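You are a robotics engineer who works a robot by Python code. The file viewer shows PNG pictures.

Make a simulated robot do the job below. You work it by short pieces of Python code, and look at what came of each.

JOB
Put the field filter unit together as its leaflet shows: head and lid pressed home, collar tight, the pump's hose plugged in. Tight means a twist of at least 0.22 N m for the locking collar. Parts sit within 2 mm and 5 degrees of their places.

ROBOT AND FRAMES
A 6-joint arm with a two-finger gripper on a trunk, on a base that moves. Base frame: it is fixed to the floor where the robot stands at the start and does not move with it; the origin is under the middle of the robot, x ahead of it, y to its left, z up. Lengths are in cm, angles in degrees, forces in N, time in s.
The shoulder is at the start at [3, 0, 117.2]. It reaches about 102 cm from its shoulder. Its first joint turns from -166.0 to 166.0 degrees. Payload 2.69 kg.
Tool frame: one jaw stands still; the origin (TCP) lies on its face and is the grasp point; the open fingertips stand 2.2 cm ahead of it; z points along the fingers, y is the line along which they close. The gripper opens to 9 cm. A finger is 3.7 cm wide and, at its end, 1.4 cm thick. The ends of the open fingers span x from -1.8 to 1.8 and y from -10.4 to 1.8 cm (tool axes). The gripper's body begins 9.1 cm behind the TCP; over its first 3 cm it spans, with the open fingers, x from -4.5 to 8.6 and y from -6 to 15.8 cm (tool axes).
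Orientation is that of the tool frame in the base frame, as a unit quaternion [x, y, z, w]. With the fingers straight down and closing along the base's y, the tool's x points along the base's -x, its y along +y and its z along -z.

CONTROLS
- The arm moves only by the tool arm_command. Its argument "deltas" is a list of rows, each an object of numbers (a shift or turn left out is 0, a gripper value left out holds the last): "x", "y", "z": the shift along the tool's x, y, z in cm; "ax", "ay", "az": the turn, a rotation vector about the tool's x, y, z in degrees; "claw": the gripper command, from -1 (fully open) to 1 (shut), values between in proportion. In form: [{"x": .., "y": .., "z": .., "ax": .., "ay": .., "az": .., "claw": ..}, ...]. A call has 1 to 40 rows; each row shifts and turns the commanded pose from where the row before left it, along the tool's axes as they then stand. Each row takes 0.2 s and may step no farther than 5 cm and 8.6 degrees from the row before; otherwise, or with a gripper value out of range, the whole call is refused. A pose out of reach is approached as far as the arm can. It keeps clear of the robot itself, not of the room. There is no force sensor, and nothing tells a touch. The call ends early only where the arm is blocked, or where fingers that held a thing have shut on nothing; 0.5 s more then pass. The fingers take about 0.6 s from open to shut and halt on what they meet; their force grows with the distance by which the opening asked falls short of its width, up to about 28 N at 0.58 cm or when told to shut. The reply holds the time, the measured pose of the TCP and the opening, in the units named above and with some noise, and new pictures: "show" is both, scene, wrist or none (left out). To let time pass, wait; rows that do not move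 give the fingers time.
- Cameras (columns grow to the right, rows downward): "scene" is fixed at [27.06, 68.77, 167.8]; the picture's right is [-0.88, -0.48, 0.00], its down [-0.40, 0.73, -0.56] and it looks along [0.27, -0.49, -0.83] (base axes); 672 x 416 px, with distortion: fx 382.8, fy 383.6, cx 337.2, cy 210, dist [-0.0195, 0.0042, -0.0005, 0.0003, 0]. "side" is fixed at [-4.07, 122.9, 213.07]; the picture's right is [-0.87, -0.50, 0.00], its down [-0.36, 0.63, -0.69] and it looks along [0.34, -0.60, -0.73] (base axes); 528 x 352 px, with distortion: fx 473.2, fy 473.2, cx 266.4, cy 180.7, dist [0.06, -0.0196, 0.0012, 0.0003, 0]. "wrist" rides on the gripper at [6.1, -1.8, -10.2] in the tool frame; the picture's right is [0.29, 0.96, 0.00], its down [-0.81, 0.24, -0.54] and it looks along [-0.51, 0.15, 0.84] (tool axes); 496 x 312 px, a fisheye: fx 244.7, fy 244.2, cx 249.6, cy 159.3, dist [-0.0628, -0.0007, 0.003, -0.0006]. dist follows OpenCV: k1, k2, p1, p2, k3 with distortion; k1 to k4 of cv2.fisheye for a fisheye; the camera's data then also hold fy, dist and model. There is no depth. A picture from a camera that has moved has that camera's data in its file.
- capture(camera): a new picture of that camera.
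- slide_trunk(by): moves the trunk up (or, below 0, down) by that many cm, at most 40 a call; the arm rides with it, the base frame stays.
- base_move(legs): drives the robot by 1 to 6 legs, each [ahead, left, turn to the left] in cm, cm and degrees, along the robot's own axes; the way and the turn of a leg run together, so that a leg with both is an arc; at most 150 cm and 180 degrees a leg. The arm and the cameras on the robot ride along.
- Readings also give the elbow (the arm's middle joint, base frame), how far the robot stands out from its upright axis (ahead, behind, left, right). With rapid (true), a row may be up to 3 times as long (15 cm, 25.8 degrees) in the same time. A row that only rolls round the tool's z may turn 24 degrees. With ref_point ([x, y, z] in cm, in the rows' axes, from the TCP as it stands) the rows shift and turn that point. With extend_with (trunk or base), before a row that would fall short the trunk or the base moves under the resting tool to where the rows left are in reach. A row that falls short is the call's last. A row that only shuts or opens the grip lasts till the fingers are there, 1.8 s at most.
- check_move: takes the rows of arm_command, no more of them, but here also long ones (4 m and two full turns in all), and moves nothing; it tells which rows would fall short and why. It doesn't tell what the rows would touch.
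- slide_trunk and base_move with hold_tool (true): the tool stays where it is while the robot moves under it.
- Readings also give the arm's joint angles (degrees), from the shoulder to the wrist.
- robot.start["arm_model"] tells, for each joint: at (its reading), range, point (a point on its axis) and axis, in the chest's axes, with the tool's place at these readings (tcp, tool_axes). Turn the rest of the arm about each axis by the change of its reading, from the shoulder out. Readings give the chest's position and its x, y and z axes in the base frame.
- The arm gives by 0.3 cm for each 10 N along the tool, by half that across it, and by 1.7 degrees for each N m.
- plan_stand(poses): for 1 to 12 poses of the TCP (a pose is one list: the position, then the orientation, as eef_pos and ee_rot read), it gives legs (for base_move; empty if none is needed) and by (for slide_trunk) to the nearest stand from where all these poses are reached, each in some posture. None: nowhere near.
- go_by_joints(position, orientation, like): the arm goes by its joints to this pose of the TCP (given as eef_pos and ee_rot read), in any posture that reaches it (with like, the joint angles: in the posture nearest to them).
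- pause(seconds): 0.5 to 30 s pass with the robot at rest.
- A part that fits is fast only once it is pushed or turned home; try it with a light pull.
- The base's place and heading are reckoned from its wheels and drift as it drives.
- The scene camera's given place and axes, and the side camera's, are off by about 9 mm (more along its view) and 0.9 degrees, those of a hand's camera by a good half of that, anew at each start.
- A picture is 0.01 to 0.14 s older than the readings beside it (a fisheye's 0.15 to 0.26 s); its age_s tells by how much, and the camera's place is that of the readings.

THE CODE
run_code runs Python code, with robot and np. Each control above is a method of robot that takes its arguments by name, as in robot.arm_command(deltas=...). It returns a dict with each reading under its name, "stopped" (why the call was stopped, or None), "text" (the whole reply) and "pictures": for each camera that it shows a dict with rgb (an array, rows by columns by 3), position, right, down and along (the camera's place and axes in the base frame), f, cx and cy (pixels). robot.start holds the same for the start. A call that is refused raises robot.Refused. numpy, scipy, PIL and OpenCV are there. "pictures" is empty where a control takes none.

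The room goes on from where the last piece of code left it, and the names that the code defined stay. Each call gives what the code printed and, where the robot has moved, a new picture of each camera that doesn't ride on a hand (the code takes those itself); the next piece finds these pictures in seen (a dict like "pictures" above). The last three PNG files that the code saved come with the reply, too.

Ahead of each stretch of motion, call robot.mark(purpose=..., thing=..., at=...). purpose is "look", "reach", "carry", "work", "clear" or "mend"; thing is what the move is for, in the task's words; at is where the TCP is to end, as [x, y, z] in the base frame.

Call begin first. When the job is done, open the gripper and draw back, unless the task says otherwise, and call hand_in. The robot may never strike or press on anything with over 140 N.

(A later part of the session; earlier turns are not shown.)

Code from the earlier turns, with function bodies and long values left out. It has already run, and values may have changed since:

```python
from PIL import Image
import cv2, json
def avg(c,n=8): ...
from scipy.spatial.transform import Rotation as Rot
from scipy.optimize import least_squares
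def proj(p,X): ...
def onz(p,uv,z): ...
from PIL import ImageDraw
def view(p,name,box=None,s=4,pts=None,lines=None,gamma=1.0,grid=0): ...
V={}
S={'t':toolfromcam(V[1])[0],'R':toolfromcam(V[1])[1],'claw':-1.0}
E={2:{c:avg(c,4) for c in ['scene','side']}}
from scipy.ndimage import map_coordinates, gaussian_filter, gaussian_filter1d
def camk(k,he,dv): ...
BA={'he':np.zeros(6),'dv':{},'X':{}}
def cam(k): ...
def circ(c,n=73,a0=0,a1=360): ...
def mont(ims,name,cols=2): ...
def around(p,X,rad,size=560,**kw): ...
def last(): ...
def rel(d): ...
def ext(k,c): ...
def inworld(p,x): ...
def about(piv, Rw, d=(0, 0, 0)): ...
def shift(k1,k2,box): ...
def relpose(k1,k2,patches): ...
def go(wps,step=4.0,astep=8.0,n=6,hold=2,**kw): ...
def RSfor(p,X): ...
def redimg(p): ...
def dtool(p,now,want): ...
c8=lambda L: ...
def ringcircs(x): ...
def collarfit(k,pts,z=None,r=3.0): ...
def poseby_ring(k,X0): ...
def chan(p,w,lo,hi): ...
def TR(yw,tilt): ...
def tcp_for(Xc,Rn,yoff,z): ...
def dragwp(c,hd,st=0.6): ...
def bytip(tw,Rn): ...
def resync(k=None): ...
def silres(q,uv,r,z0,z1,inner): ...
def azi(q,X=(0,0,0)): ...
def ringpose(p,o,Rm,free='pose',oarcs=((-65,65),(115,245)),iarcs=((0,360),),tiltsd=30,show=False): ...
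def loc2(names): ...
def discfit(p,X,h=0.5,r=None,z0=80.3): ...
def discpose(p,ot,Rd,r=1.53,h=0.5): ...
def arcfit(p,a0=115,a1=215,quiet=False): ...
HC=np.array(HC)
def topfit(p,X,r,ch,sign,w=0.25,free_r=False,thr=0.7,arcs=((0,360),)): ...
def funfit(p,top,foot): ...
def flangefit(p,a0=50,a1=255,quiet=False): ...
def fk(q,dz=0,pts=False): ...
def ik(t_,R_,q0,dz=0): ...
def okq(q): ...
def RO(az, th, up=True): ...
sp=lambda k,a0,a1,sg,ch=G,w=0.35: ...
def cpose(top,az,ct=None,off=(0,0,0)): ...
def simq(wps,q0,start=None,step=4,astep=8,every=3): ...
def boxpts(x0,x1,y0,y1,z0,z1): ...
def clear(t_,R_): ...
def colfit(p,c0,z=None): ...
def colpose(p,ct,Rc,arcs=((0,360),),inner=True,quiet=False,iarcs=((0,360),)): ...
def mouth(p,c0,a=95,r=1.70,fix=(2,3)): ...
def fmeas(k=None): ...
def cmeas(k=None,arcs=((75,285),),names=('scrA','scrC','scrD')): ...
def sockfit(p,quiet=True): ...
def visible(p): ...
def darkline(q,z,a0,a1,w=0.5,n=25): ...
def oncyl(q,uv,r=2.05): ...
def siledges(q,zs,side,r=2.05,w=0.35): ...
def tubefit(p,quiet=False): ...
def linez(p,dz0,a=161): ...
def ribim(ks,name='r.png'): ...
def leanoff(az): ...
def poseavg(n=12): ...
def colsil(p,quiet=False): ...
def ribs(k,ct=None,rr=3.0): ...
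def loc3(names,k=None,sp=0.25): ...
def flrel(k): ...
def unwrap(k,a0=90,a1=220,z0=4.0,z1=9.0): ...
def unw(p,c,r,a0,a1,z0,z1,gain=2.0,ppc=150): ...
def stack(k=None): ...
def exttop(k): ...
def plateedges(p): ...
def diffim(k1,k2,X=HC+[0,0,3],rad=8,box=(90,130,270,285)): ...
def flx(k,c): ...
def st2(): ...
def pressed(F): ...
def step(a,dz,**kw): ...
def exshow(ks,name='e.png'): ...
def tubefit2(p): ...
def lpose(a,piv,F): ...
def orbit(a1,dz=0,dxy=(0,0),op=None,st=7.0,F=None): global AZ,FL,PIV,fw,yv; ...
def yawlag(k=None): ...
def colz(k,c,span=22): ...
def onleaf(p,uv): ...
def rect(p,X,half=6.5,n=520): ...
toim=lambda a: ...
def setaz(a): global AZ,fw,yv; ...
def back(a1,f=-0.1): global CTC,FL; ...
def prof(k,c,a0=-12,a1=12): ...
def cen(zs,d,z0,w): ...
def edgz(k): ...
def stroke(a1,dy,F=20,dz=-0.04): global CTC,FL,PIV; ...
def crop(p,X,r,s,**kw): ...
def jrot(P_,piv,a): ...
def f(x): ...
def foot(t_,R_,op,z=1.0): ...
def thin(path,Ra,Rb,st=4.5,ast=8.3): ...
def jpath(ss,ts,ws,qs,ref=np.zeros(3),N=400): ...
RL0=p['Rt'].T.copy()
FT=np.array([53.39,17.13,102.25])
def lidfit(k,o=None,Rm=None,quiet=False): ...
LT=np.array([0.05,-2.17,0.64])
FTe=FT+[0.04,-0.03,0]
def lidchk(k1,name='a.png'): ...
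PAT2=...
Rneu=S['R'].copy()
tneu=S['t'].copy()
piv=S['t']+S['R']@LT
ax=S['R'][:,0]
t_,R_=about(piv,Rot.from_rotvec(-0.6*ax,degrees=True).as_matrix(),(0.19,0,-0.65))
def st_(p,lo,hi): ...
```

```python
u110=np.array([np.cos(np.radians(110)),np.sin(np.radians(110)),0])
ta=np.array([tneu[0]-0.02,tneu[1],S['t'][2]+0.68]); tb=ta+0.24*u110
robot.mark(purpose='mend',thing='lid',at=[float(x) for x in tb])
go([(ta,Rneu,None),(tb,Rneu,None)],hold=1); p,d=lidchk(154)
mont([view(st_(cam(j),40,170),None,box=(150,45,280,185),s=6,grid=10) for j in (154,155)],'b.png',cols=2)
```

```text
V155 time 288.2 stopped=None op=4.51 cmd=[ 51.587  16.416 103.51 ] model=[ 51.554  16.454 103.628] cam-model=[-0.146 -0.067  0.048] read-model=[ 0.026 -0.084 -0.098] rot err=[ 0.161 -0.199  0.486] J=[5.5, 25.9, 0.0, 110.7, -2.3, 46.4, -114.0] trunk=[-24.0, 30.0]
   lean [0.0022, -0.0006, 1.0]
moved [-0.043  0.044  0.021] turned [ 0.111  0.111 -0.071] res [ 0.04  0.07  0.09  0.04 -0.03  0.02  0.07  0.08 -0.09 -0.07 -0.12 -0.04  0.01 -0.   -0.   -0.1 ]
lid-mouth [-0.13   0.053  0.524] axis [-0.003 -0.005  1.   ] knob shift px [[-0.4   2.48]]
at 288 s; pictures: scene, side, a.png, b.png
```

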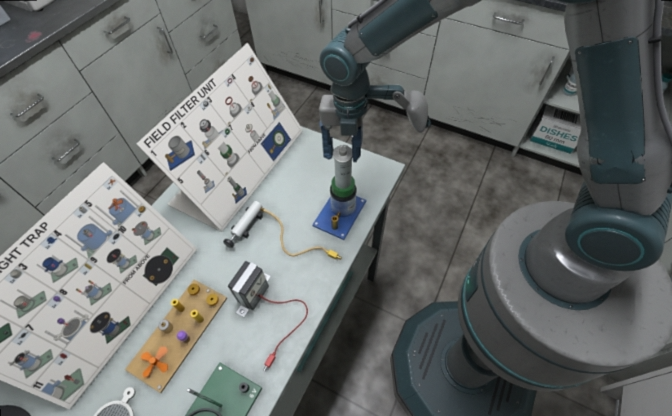

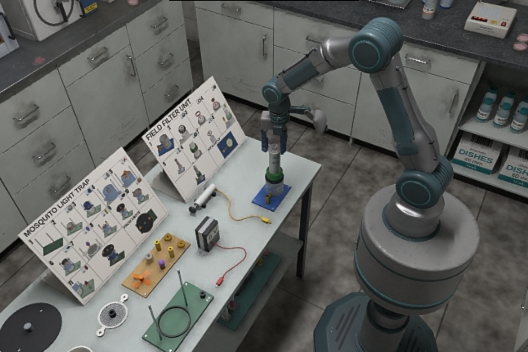

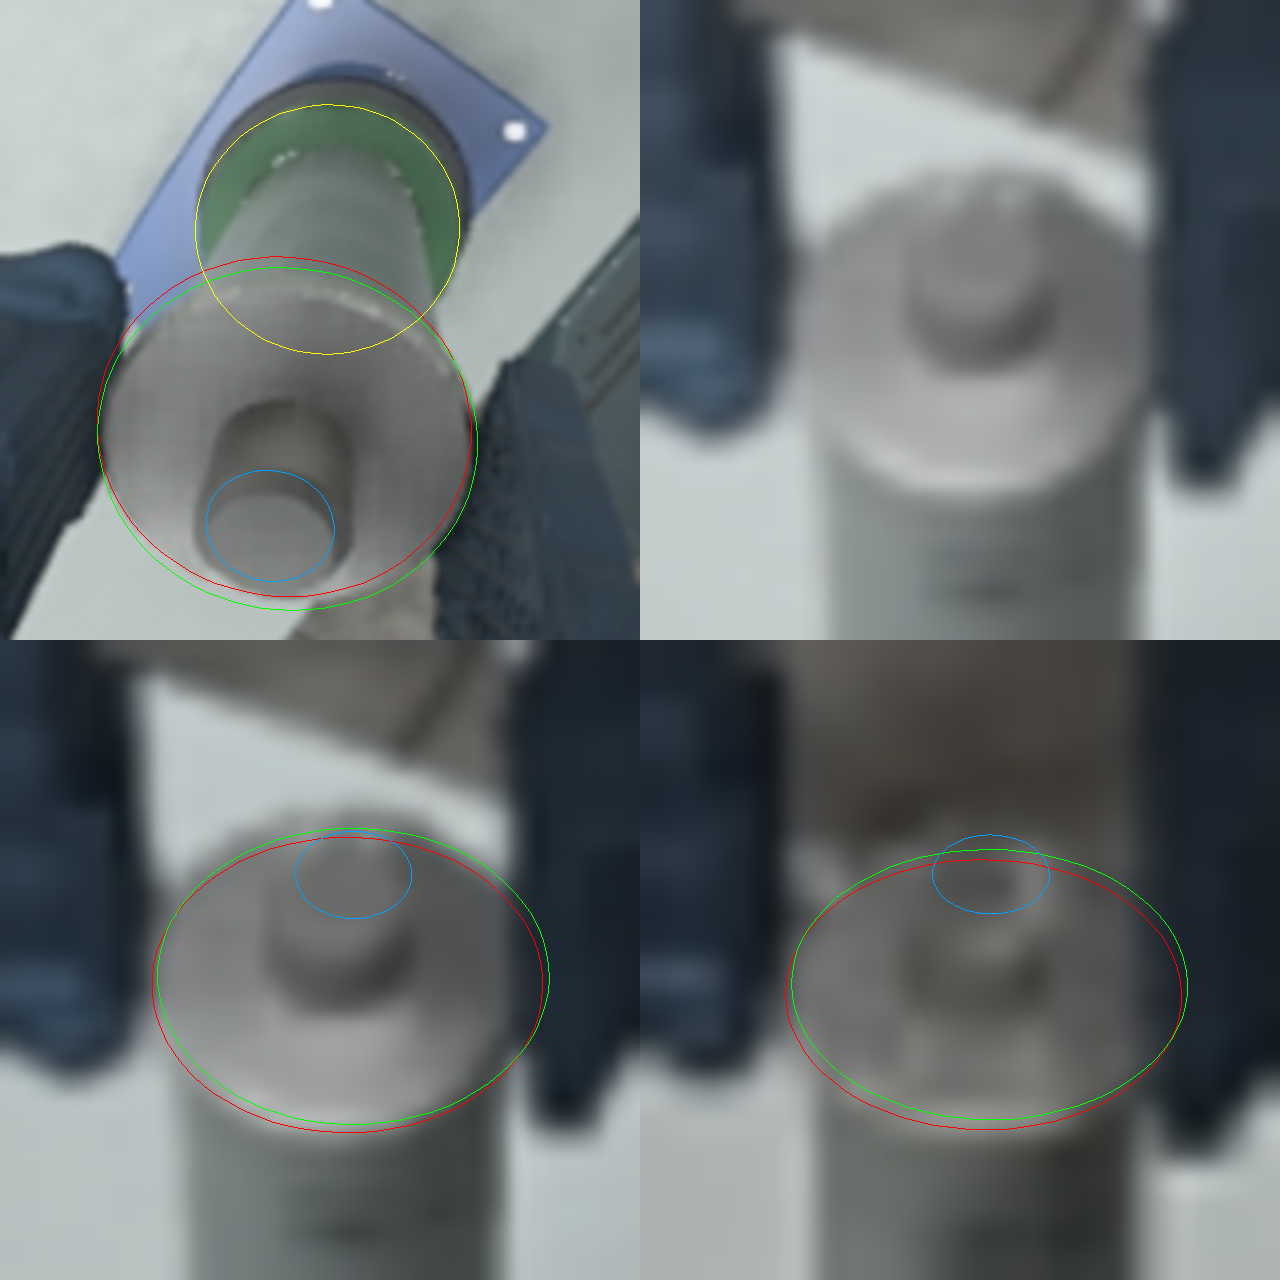

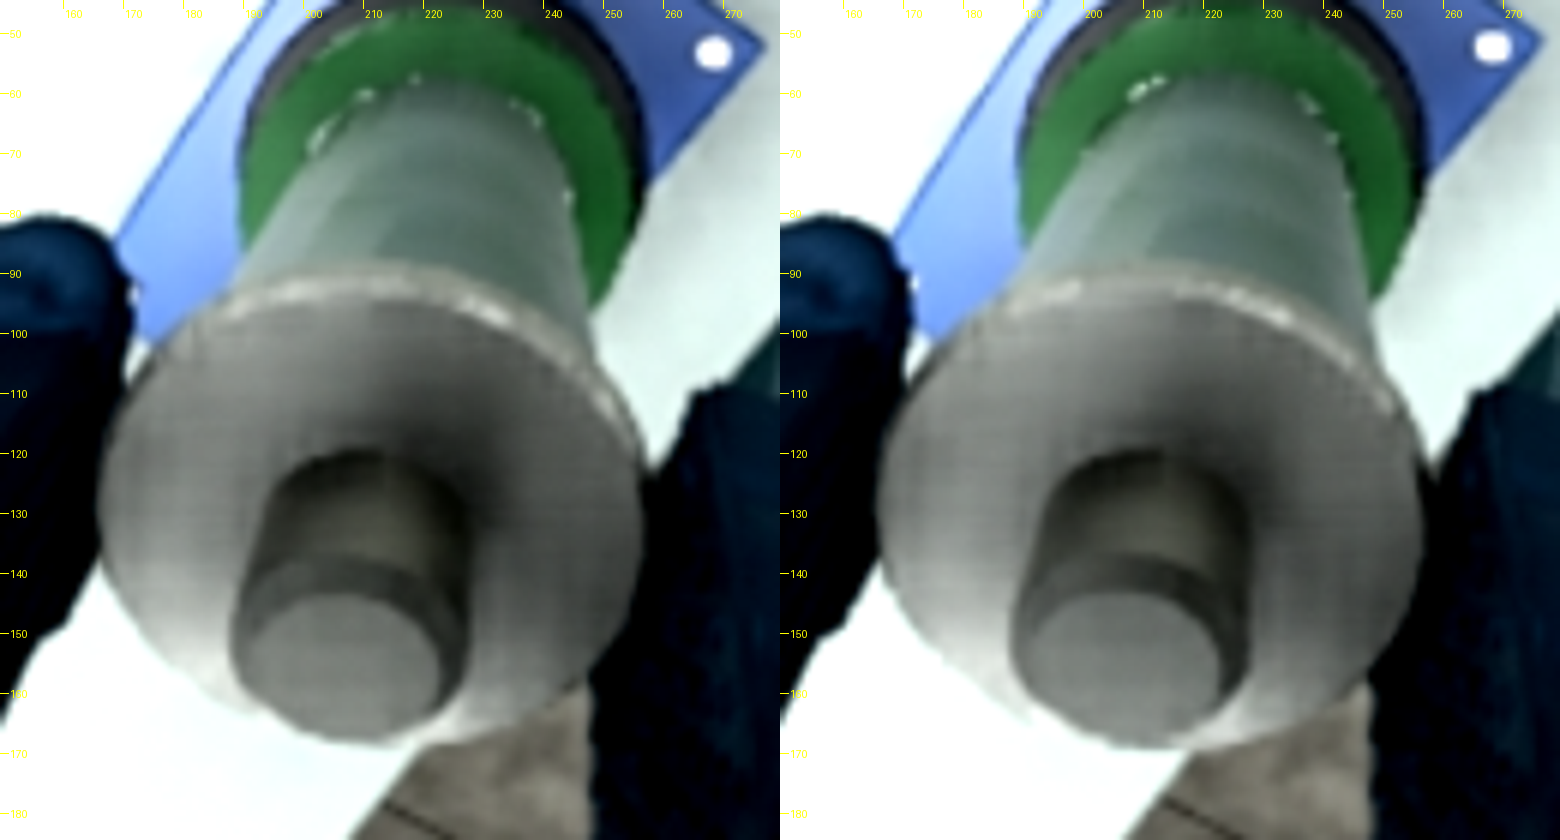

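```python
tb=rel([0,0,0.33])+0.08*u110
robot.mark(purpose='mend',thing='lid',at=[float(x) for x in tb])
go([(tb,None,None)],hold=1); p,d=lidchk(155)
mont([around(st_(ext(j,c),40,200),FT+[0,0,0.5],3.6,size=430) for c in('scene','side') for j in (147,155,156)],'c.png',cols=3)
```

```text
V156 time 288.7 stopped=None op=4.51 cmd=[ 51.56   16.491 103.84 ] model=[ 51.589  16.529 103.927] cam-model=[ 0.031 -0.054 -0.107] read-model=[-0.119 -0.029 -0.127] rot err=[ 0.136 -0.127  0.442] J=[5.4, 25.5, 0.0, 110.8, -2.4, 46.6, -113.9] trunk=[-24.0, 30.0]
   lean [0.0028, -0.0006, 1.0]
moved [-0.001  0.067  0.116] turned [-0.107  0.094 -0.003] res [ 0.03 -0.05 -0.    0.02  0.04  0.02  0.    0.04 -0.02 -0.08 -0.06  0.01  0.03  0.05 -0.03 -0.02]
lid-mouth [-0.132  0.118  0.635] axis [-0.002 -0.003  1.   ] knob shift px [[-0.5   2.49]]
at 289 s; pictures: scene, side, a.png, c.png
```

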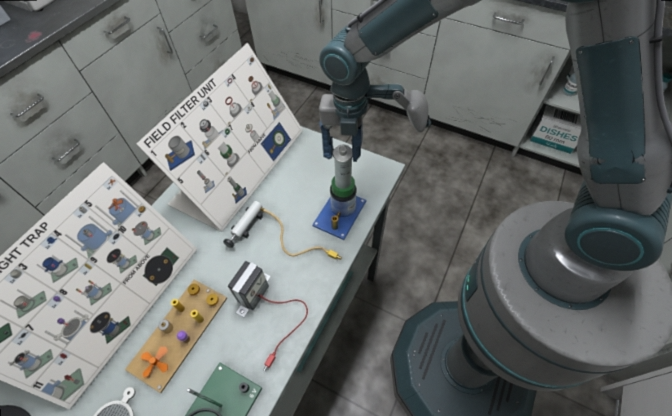

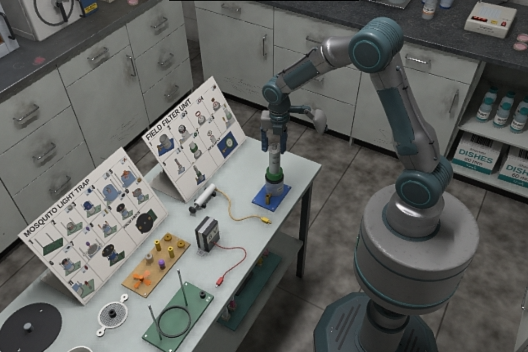

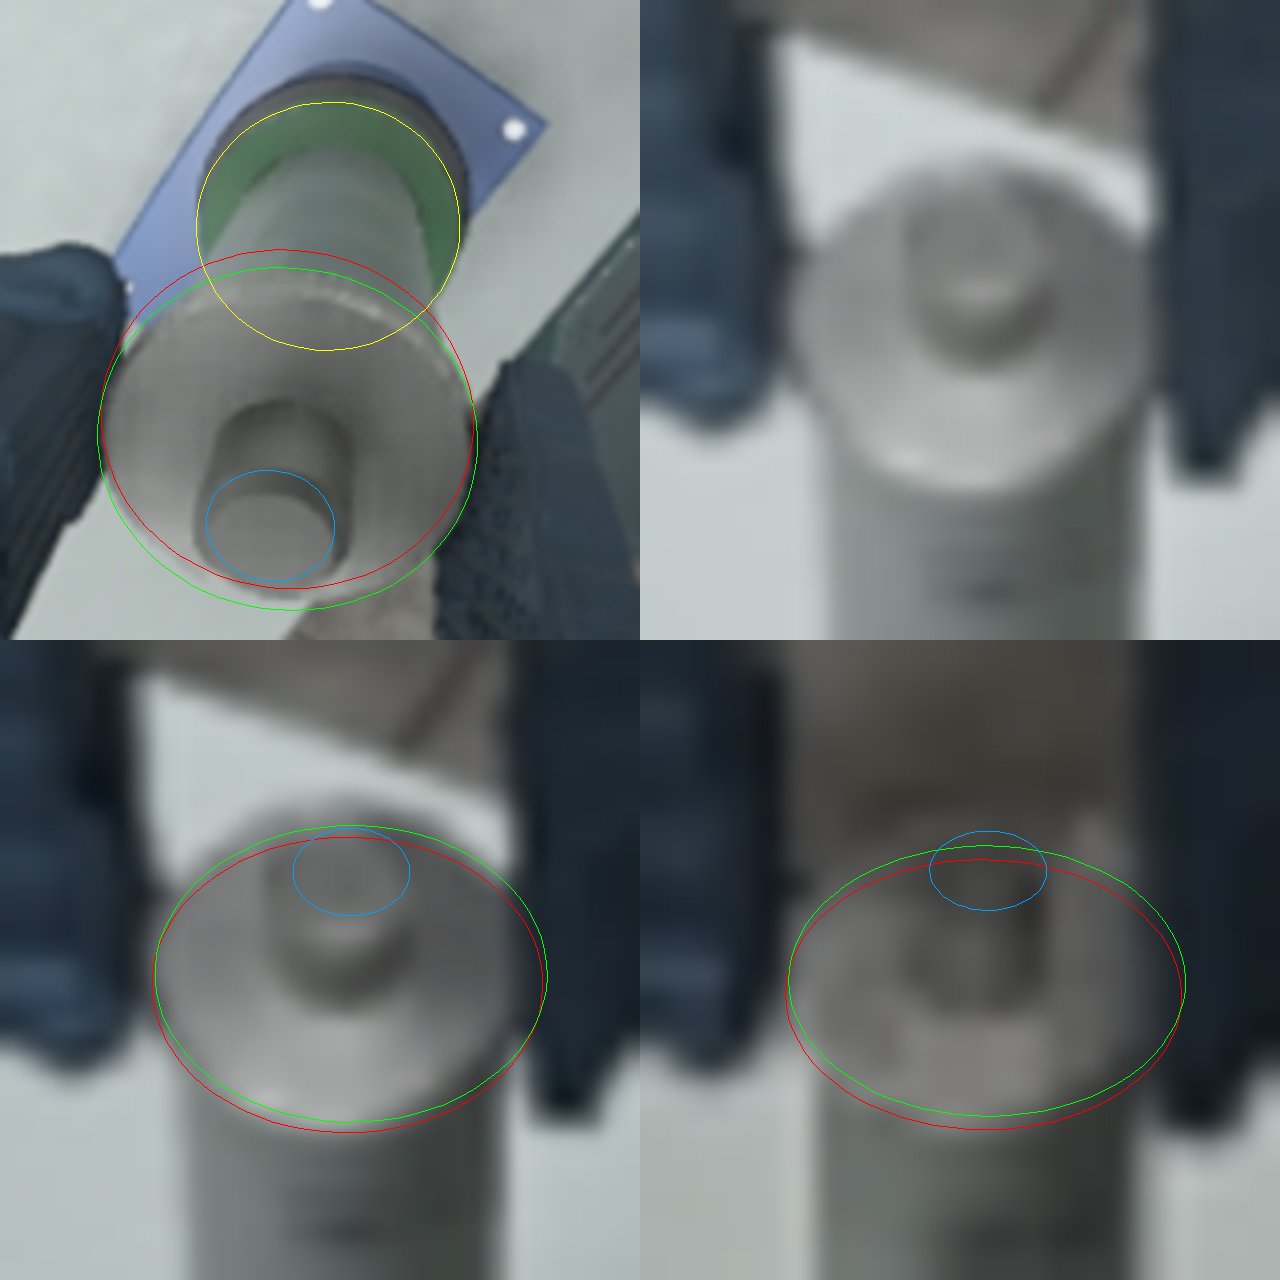

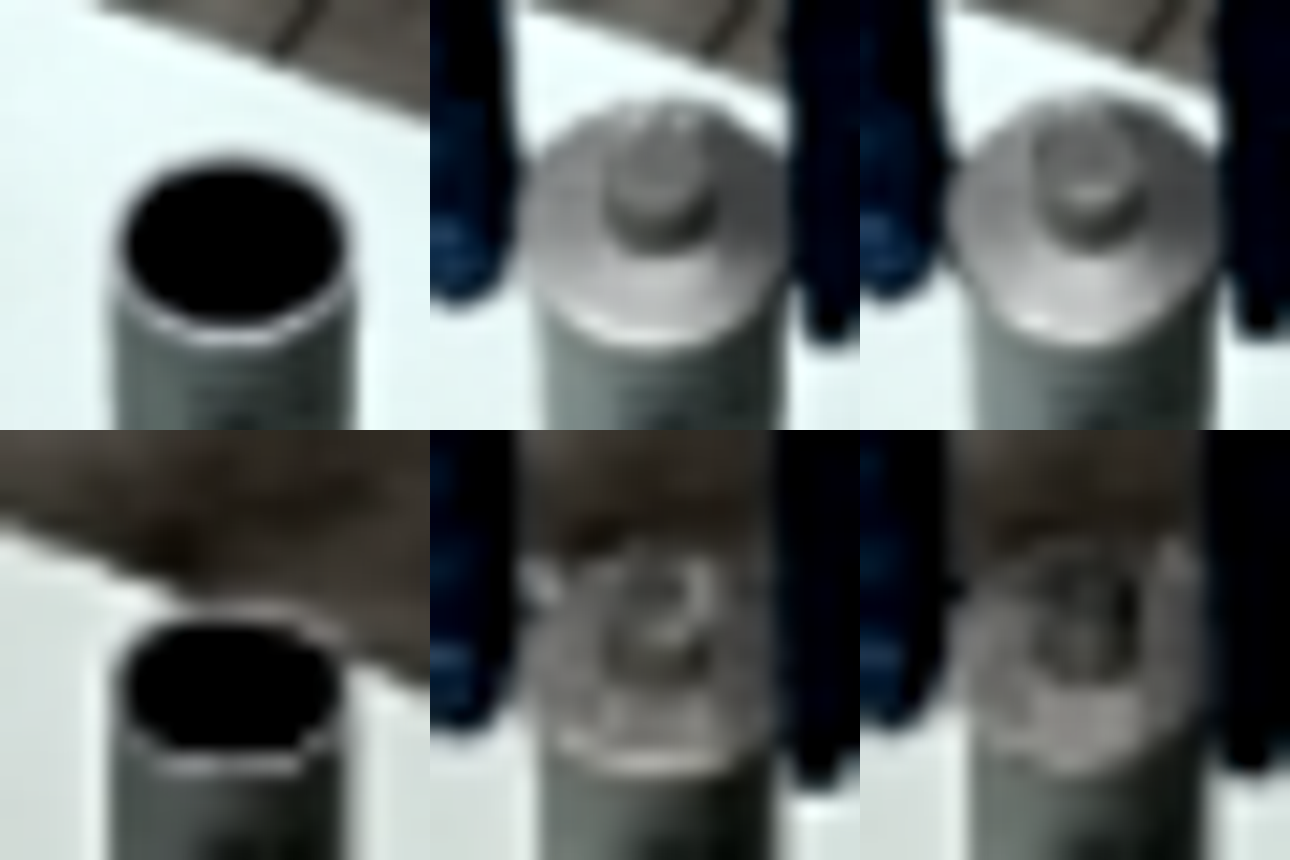

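```python
axl=np.cross(u110,[0,0,1])
LT2=np.array([0.12,-2.17,0.45]); RL2=p['Rt'].T@Rot.from_rotvec(-8*axl,degrees=True).as_matrix()@p['Rt']@RL0
piv=S['t']+S['R']@(LT2+[0,0,0.3])+1.7*u110+[0,0,-0.75]
w1=about(piv,Rot.from_rotvec(4*axl,degrees=True).as_matrix(),(0.01,0,0.03)); w2=about(piv,Rot.from_rotvec(8*axl,degrees=True).as_matrix(),(0.02,0,0))
robot.mark(purpose='mend',thing='lid',at=[float(x) for x in w2[0]])
go([(*w1,None),(*w2,None)],hold=1); k=max(V); p=last(); E[k]={c:avg(c,8) for c in ['scene','side']}
print('knob shift',np.diff(shift(156,k,(184,112,232,168)),axis=0).round(2),'axis',p['Rt']@RL2[:,2])
mont([view(st_(cam(j),40,170),None,box=(140,20,300,185),s=4,grid=10) for j in (156,k)],'b.png',cols=2)
mont([around(st_(ext(j,c),40,200),FT+[0,0,0.5],3.6,size=430) for c in('scene','side') for j in (153,156,k)],'c.png',cols=3)
```

```text
V157 time 289.5 stopped=None op=4.51 cmd=[ 51.653  16.291 103.606] model=[ 51.651  16.318 103.708] cam-model=[-0.028 -0.119  0.175] read-model=[-0.101 -0.018 -0.078] rot err=[ 0.321 -0.251  0.487] J=[9.1, 27.7, 0.0, 107.6, 6.6, 51.6, -123.9] trunk=[-24.0, 30.0]
   lean [0.0025, -0.0007, 1.0]
knob shift [[ 0.41 -1.04]] axis [ 0.004 -0.008  1.   ]
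at 290 s; pictures: scene, side, b.png, c.png
```

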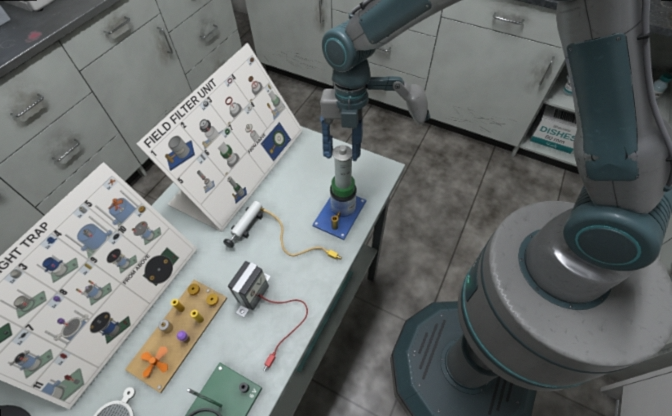

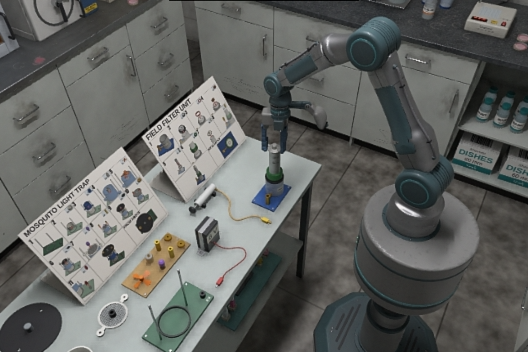

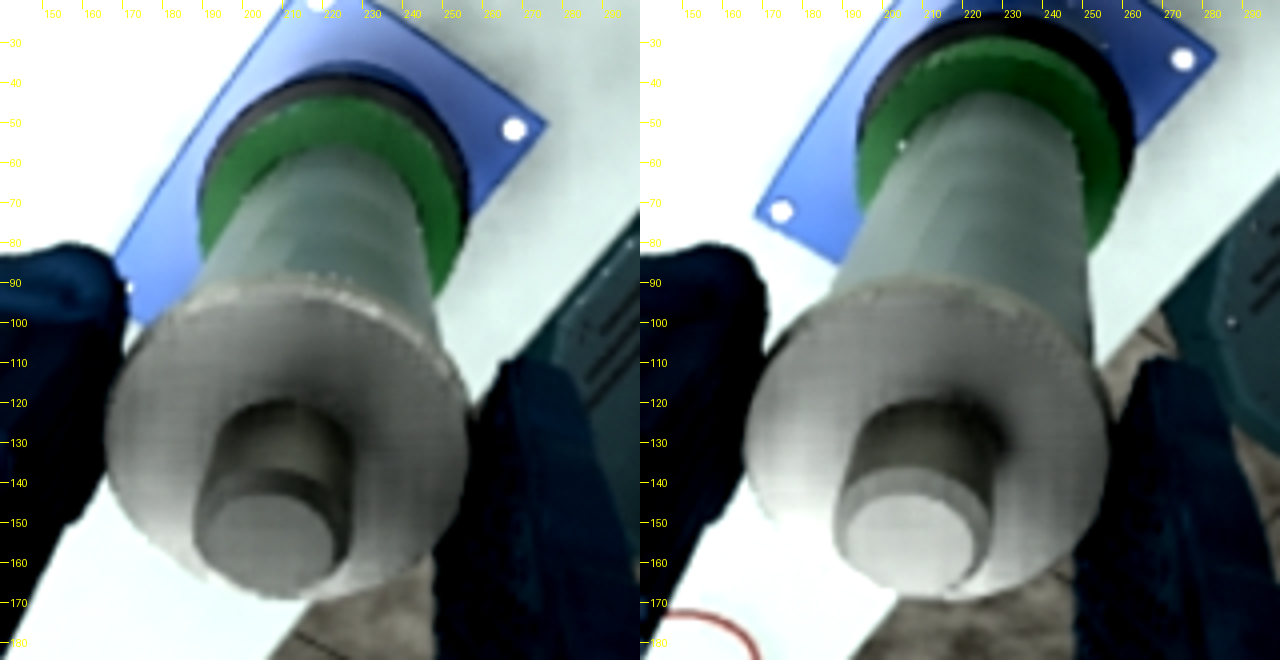

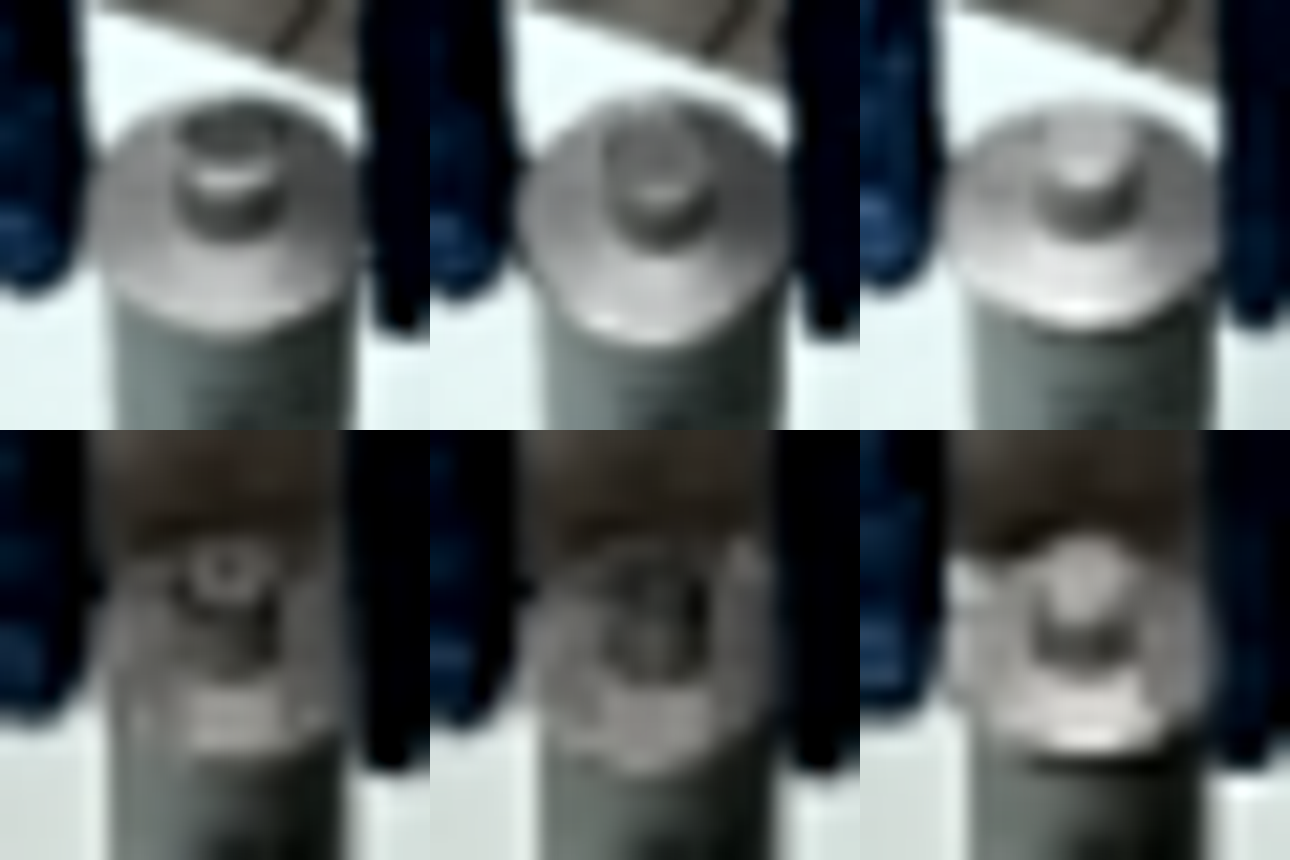

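```python
def relpose2(k1,k2,patches,prior=(1.0,1.0),quiet=False):
    p1=cam(k1); g1=gaussian_filter(V[k1]['rgb'].mean(2),0.7); g2=gaussian_filter(V[k2]['rgb'].mean(2),0.7); d=BA['dv'].get(k2,BA['dv'].get(k1,np.zeros(6))*[1,1,1,0,0,0]).copy()
    for it in range(2):
        p2=camk(k2,BA['he'],d); D=[]
        for (x0,y0,x1,y1),z in patches:
            m=8; X_,Y_=np.meshgrid(np.arange(x0-m,x1+m),np.arange(y0-m,y1+m)); Wp=onz(p1,np.c_[X_.ravel(),Y_.ravel()].astype(float),z); uv=proj(p2,Wp)
            if uv.min()<-m or uv[:,0].max()>495+m or uv[:,1].max()>311+m: continue
            b=map_coordinates(g2,[uv[:,1],uv[:,0]],order=3,mode='nearest').reshape(X_.shape).astype(np.float32); a=g1[y0:y1,x0:x1].astype(np.float32)
            l=cv2.minMaxLoc(cv2.matchTemplate(b,a,cv2.TM_CCOEFF_NORMED))[3]; Wm=np.float32([[1,0,l[0]],[0,1,l[1]]])
            try: cc,Wm=cv2.findTransformECC(a,b,Wm,cv2.MOTION_TRANSLATION,(3,100,1e-6),None,1)
            except Exception: continue
            u=np.array([(x0+x1-1)/2,(y0+y1-1)/2]); gy,gx=np.gradient(a); H=np.array([[(gx*gx).sum(),(gx*gy).sum()],[(gx*gy).sum(),(gy*gy).sum()]]); w_,U=np.linalg.eigh(H); Lw=np.diag(np.sqrt(w_/w_.max()))@U.T
            D.append((onz(p1,u,z),proj(p2,onz(p1,u+Wm[:,2]-m,z))[0],Lw,cc))
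        def f(d_):
            p=camk(k2,BA['he'],d_); return np.r_[np.concatenate([Lw@(proj(p,X)[0]-v) for X,v,Lw,cc in D]),0.1*d_[:3]/prior[0],0.1*d_[3:]/prior[1]]
        s=least_squares(f,d,loss='soft_l1',f_scale=0.1); d=s.x
    BA['dv'][k2]=d; p2=cam(k2)
    if not quiet: print(k1,k2,'moved',p2['tt']-p1['tt'],'drot',d[3:],'res',s.fun[:-6].round(2),'cc',np.round([x[3] for x in D],2))
    return p2
PAT3=[((60,48,94,76),82.7),((48,105,72,130),82.5),((214,15,228,28),81.2),((261,46,278,61),81.2),((135,184,172,238),80.5),((24,26,66,58),84.0),((112,234,140,264),81.5),((196,36,254,58),90.5),((300,40,360,62),0),((400,10,450,70),0),((170,230,240,290),0),((90,240,125,275),81.2)]
for k in (152,154,155,156,157):
    p=relpose2(153,k,PAT3,(1,0.5)); print('   lid',inworld(p,LT2)-FTe,'s',-(inworld(p,LT2)-FTe)@u110,'lat',(inworld(p,LT2)-FTe)@axl)
p=cam(153); print('153 lid',inworld(p,LT2)-FTe,'s',-(inworld(p,LT2)-FTe)@u110,'lat',(inworld(p,LT2)-FTe)@axl,BA['dv'][153])
im=view(cam(153),None,s=2); dr=ImageDraw.Draw(im)
for b,z in PAT3: dr.rectangle([2*x for x in b],outline=(255,0,0))
mont([im,view(cam(157),None,s=2)],'a.png',cols=1)
```

```text
153 152 moved [0.043 0.15  0.946] drot [-0.256 -0.129 -0.053] res [ 0.    0.25 -0.1   0.17  0.19  0.04 -0.05 -0.06  0.12 -0.36  0.11 -0.51 -0.    0.02 -0.21  0.05 -0.12  0.69 -0.01  0.09 -0.03 -0.   -0.2  -0.13] cc [1.   1.   0.99 0.99 0.91 0.98 1.   0.99 1.   1.   0.99 0.96]
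   lid [0.038 0.068 1.826] s -0.05117647794704367 lat 0.059170707188213705
153 154 moved [-0.04   0.025 -0.197] drot [-0.212 -0.195 -0.044] res [ 0.01 -0.06  0.07 -0.1  -0.01  0.11  0.04 -0.04  0.04 -0.02 -0.17  0.49 -0.05 -0.04 -0.01  0.    0.05 -0.33  0.03 -0.12 -0.1   0.04  0.3   0.16] cc [1.   1.   0.99 1.   0.98 0.98 1.   1.   1.   1.   1.   0.98]
   lid [-0.043 -0.051  0.697] s 0.03281368760884767 lat -0.057673033568892924
153 155 moved [-0.054  0.087 -0.158] drot [-0.052 -0.278 -0.091] res [-0.03 -0.05  0.03 -0.13  0.04  0.13 -0.   -0.04  0.06 -0.16 -0.23  0.71 -0.04 -0.05 -0.1  -0.    0.11 -0.3   0.04 -0.21 -0.1   0.07  0.25  0.12] cc [1.   1.   0.99 0.99 0.97 0.97 1.   0.99 1.   1.   1.   0.99]
   lid [-0.059  0.01   0.729] s -0.02969989266357837 lat -0.051512279729306776
153 156 moved [-0.069  0.15  -0.07 ] drot [-0.107 -0.277 -0.059] res [ 0.01 -0.06  0.01 -0.09  0.04  0.16  0.02 -0.05  0.01 -0.18 -0.26  0.73 -0.09 -0.02 -0.07  0.01  0.08 -0.09  0.06 -0.12 -0.09  0.04  0.26  0.15] cc [1.   1.   1.   0.99 0.96 0.97 1.   1.   1.   1.   1.   0.98]
   lid [-0.074  0.072  0.814] s -0.09241728565048102 lat -0.04481205157555282
153 157 moved [-0.153 -0.101 -0.119] drot [-0.622 -0.861  0.088] res [ 0.11 -0.21  0.45  0.08 -0.03  0.1   1.62  0.24 -2.47  6.17  0.04 -0.04  0.52 -0.01  0.53 -2.56 -0.07  0.15 -0.01 -0.51] cc [0.99 1.   0.97 0.49 0.65 0.99 0.96 0.99 0.95 0.71]
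   lid [-0.182 -0.097  0.773] s 0.029255690332216613 lat -0.20441382074363496
153 lid [-0.001 -0.079  0.899] s 0.07360402918576481 lat -0.027417006546844824 [-0.263  0.096  0.085 -0.157 -0.222 -0.046]
at 290 s; pictures: a.png
```

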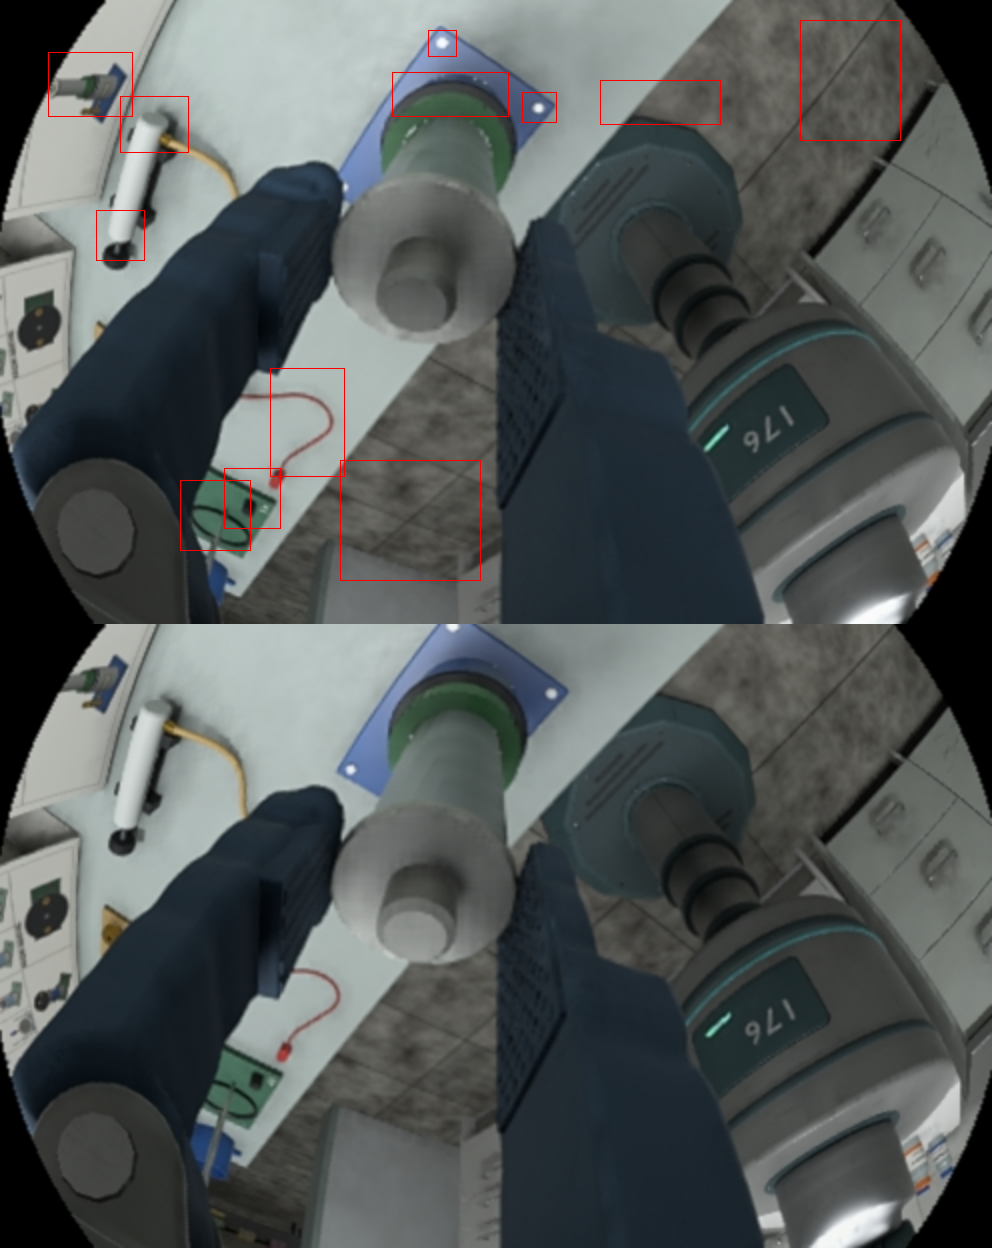

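```python
PAT4=[((62,48,94,76),82.7),((48,107,72,134),82.5),((261,45,277,59),81.2),((150,203,175,222),80.5),((130,225,160,246),80.7),((178,230,240,266),0),((350,30,420,55),0),((200,42,250,62),91.5),((120,243,140,268),81.4),((14,142,36,172),84.0),((205,205,244,232),0)]
BA['dv'][157]=BA['dv'][156].copy(); p=relpose2(156,157,PAT4,(1,0.5))
def tubesil(k,z0=96.0,z1=100.5,r=2.05,show=None):
    p=cam(k); c=FT[:2].copy(); g=p['rgb']
    for it in range(2):
        v=c-p['position'][:2]; D_=np.linalg.norm(v); a=np.arctan2(v[1],v[0]); h=np.arcsin(r/D_); ang=[]; ims=[]
        for sg in (1,-1):
            A=a+sg*(h+np.linspace(-0.04,0.04,65)); zs=np.linspace(z0,z1,24); Lt=np.sqrt(D_**2-r*r)
            X=np.stack([np.tile(p['position'][0]+Lt*np.cos(A),(24,1)),np.tile(p['position'][1]+Lt*np.sin(A),(24,1)),np.tile(zs[:,None],(1,65))],-1); uv=proj(p,X.reshape(-1,3))
            M=np.stack([map_coordinates(g[...,j],[uv[:,1],uv[:,0]],order=3).reshape(24,65) for j in range(3)],-1); G_=np.linalg.norm(np.gradient(M,axis=1),axis=2); i=G_[:,4:-4].argmax(1)+4
            ang.append(np.median(A[i])); ims.append(M)
        a=(ang[0]+ang[1])/2; D_=r/np.sin((ang[0]-ang[1])/2); c=p['position'][:2]+D_*np.array([np.cos(a),np.sin(a)])
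    return c,np.concatenate(ims,1)
Ms=[]
for k in (151,152,153,154,155,156,157):
    p=cam(k); c,M=tubesil(k); Ms.append(M); W_=inworld(p,LT2); d=W_-FTe; d2=np.r_[W_[:2]-c,0]
    print(k,'tube',c.round(3),'| s %.3f lat %.3f h %.3f | by tube: s %.3f lat %.3f'%(-d@u110,d@axl,d[2],-d2@u110,d2@axl))
toim(np.concatenate(Ms,0)).resize((780,1008),Image.NEAREST).save('a.png')
```

```text
156 157 moved [ 0.142 -0.152  0.1  ] drot [-0.834 -0.336  0.055] res [-0.04  0.02  0.17  0.09  0.16 -0.01  0.02 -0.    0.02  0.03 -0.02  0.07  0.03  0.14  0.17  1.13  0.03  0.03  0.04  0.03 -0.33  0.07] cc [0.99 1.   0.97 0.99 0.99 1.   1.   0.94 1.   1.   0.97]
151 tube [53.425 17.103] | s -0.014 lat -0.144 h 2.942 | by tube: s -0.009 lat -0.140
152 tube [53.347 17.11 ] | s -0.051 lat 0.059 h 1.826 | by tube: s -0.013 lat 0.134
153 tube [53.339 17.1  ] | s 0.074 lat -0.027 h 0.899 | by tube: s 0.104 lat 0.058
154 tube [53.327 17.099] | s 0.033 lat -0.058 h 0.697 | by tube: s 0.067 lat 0.039
155 tube [53.328 17.103] | s -0.030 lat -0.052 h 0.729 | by tube: s 0.009 lat 0.044
156 tube [53.331 17.122] | s -0.092 lat -0.045 h 0.814 | by tube: s -0.038 lat 0.040
157 tube [53.32  17.136] | s 0.016 lat 0.036 h 0.901 | by tube: s 0.087 lat 0.127
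at 290 s; pictures: a.png
```

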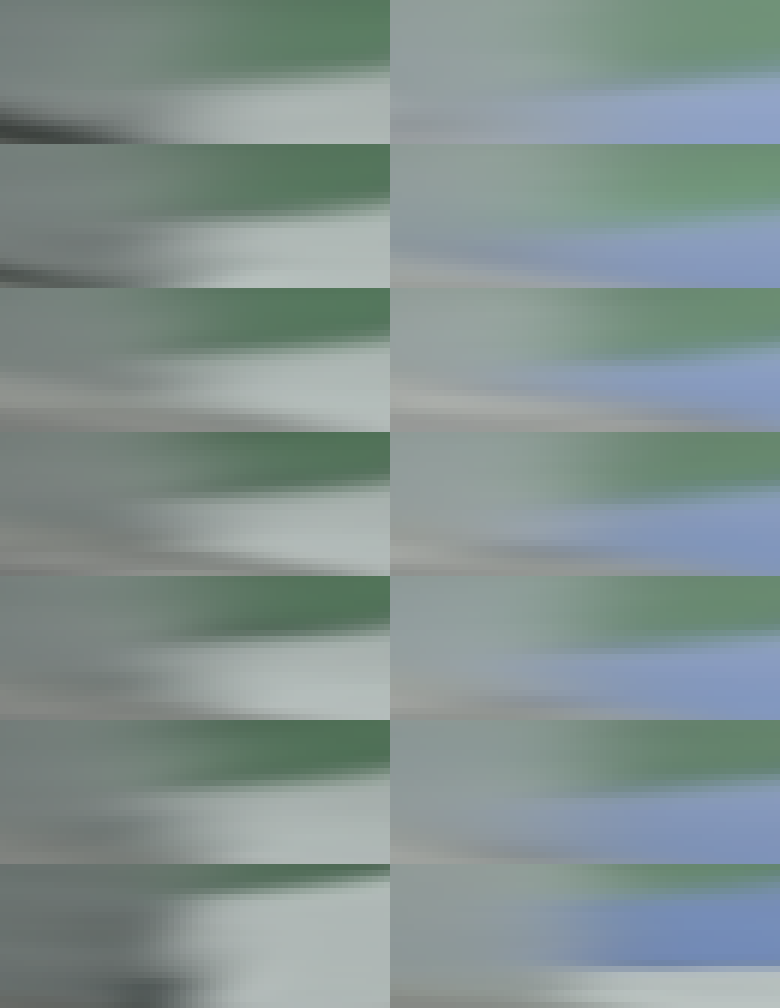

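```python
PAT5=[((66,30,100,58),82.7),((50,94,74,120),82.5),((267,27,283,42),81.2),((168,66,183,80),81.2),((152,168,176,192),80.5),((134,200,162,224),80.7),((178,200,240,238),0),((385,15,430,50),0),((204,27,256,48),91.5),((122,218,144,244),81.4),((14,130,38,162),84.0),((188,250,235,300),60)]
def lidm(k1=157,pat=PAT5):
    k=max(V); BA['dv'][k]=BA['dv'][k1].copy(); p=relpose2(k1,k,pat,(1,0.5),quiet=True); E[k]={c:avg(c,8) for c in ['scene','side']}
    c,M=tubesil(k); W_=inworld(p,LT2); d=W_-FTe; d2=np.r_[W_[:2]-c,0]
    print(k,'tube',c.round(3),'| s %.3f lat %.3f h %.3f | by tube: s %.3f lat %.3f'%(-d@u110,d@axl,d[2],-d2@u110,d2@axl),'knob shift',np.diff(shift(157,k,(184,112,232,168)),axis=0).round(2),'axis',(p['Rt']@RL2[:,2]).round(3))
    mont([around(st_(ext(j,'scene'),40,220),FT+[0,0,0.5],3.6,size=430) for j in (157,k-1,k)]+[view(st_(cam(j),40,190),None,box=(140,20,300,180),s=430/160) for j in (157,k-1,k)],'c.png',cols=3)
    return p
tb=rel([0,0,0.28])+0.03*u110-0.10*axl
robot.mark(purpose='mend',thing='lid',at=[float(x) for x in tb])
go([(tb,None,None)],hold=1); p=lidm()
```

```text
V158 time 290.2 stopped=None op=4.51 cmd=[ 51.548  16.285 103.886] model=[ 51.588  16.343 103.969] cam-model=[ 0.143 -0.067 -0.102] read-model=[ 0.002 -0.133 -0.079] rot err=[ 0.132 -0.073  0.517] J=[9.0, 27.5, 0.0, 107.7, 6.4, 51.7, -123.7] trunk=[-24.0, 30.0]
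   lean [0.0029, -0.0004, 1.0]
158 tube [53.324 17.145] | s -0.083 lat 0.040 h 0.963 | by tube: s -0.004 lat 0.124 knob shift [[-0.11 -0.09]] axis [ 0.    -0.001  1.   ]
at 290 s; pictures: scene, side, c.png
```

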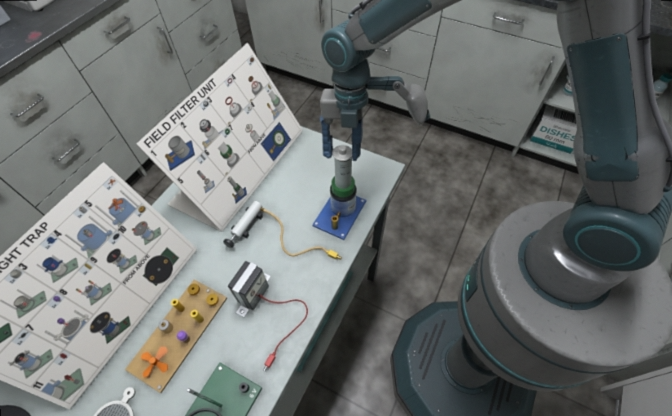

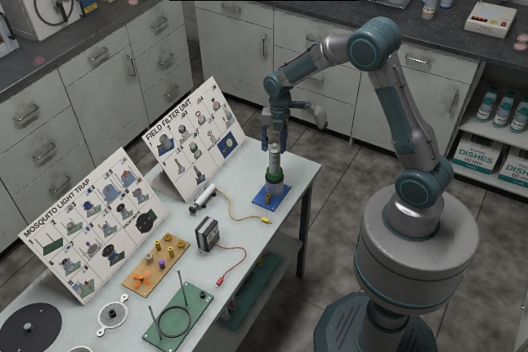

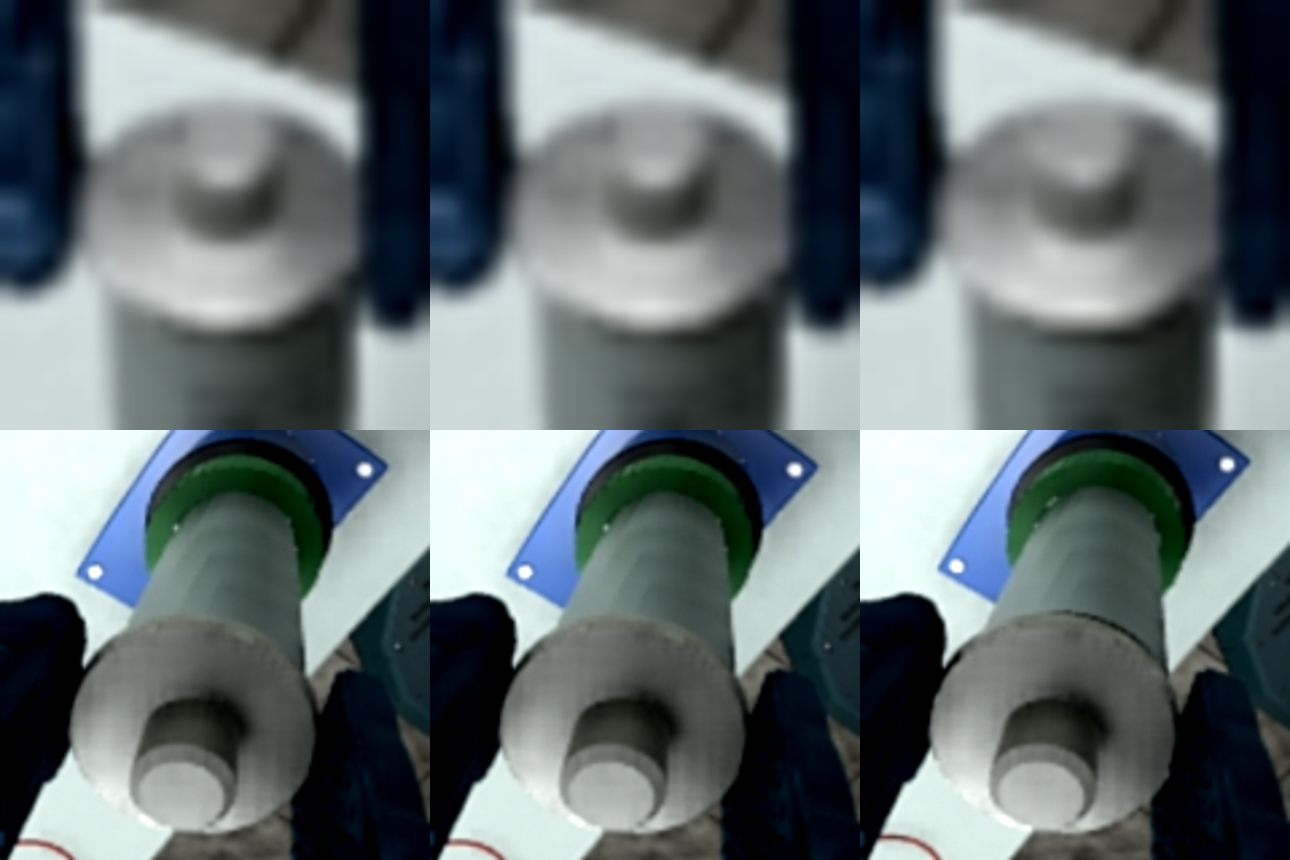

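```python
ta=rel([0,0,0])-0.10*axl+0.02*u110; tb=ta+[0,0,-0.45]
robot.mark(purpose='work',thing='lid',at=[float(x) for x in tb])
go([(ta,None,None),(tb,None,None,0.25)],hold=1); p=lidm()
```

```text
V159 time 291.1 stopped=None op=4.51 cmd=[ 51.448  16.269 103.436] model=[ 51.477  16.307 103.523] cam-model=[0.121 0.024 0.206] read-model=[-0.027 -0.177  0.097] rot err=[ 0.202 -0.387  0.362] J=[9.1, 27.5, 0.0, 108.1, 6.6, 51.1, -123.9] trunk=[-24.0, 30.0]
   lean [0.0028, -0.0006, 1.0]
159 tube [53.326 17.126] | s -0.064 lat -0.106 h 0.877 | by tube: s -0.004 lat -0.016 knob shift [[-0.13 -0.17]] axis [-0.002 -0.003  1.   ]
at 291 s; pictures: scene, side, c.png
```

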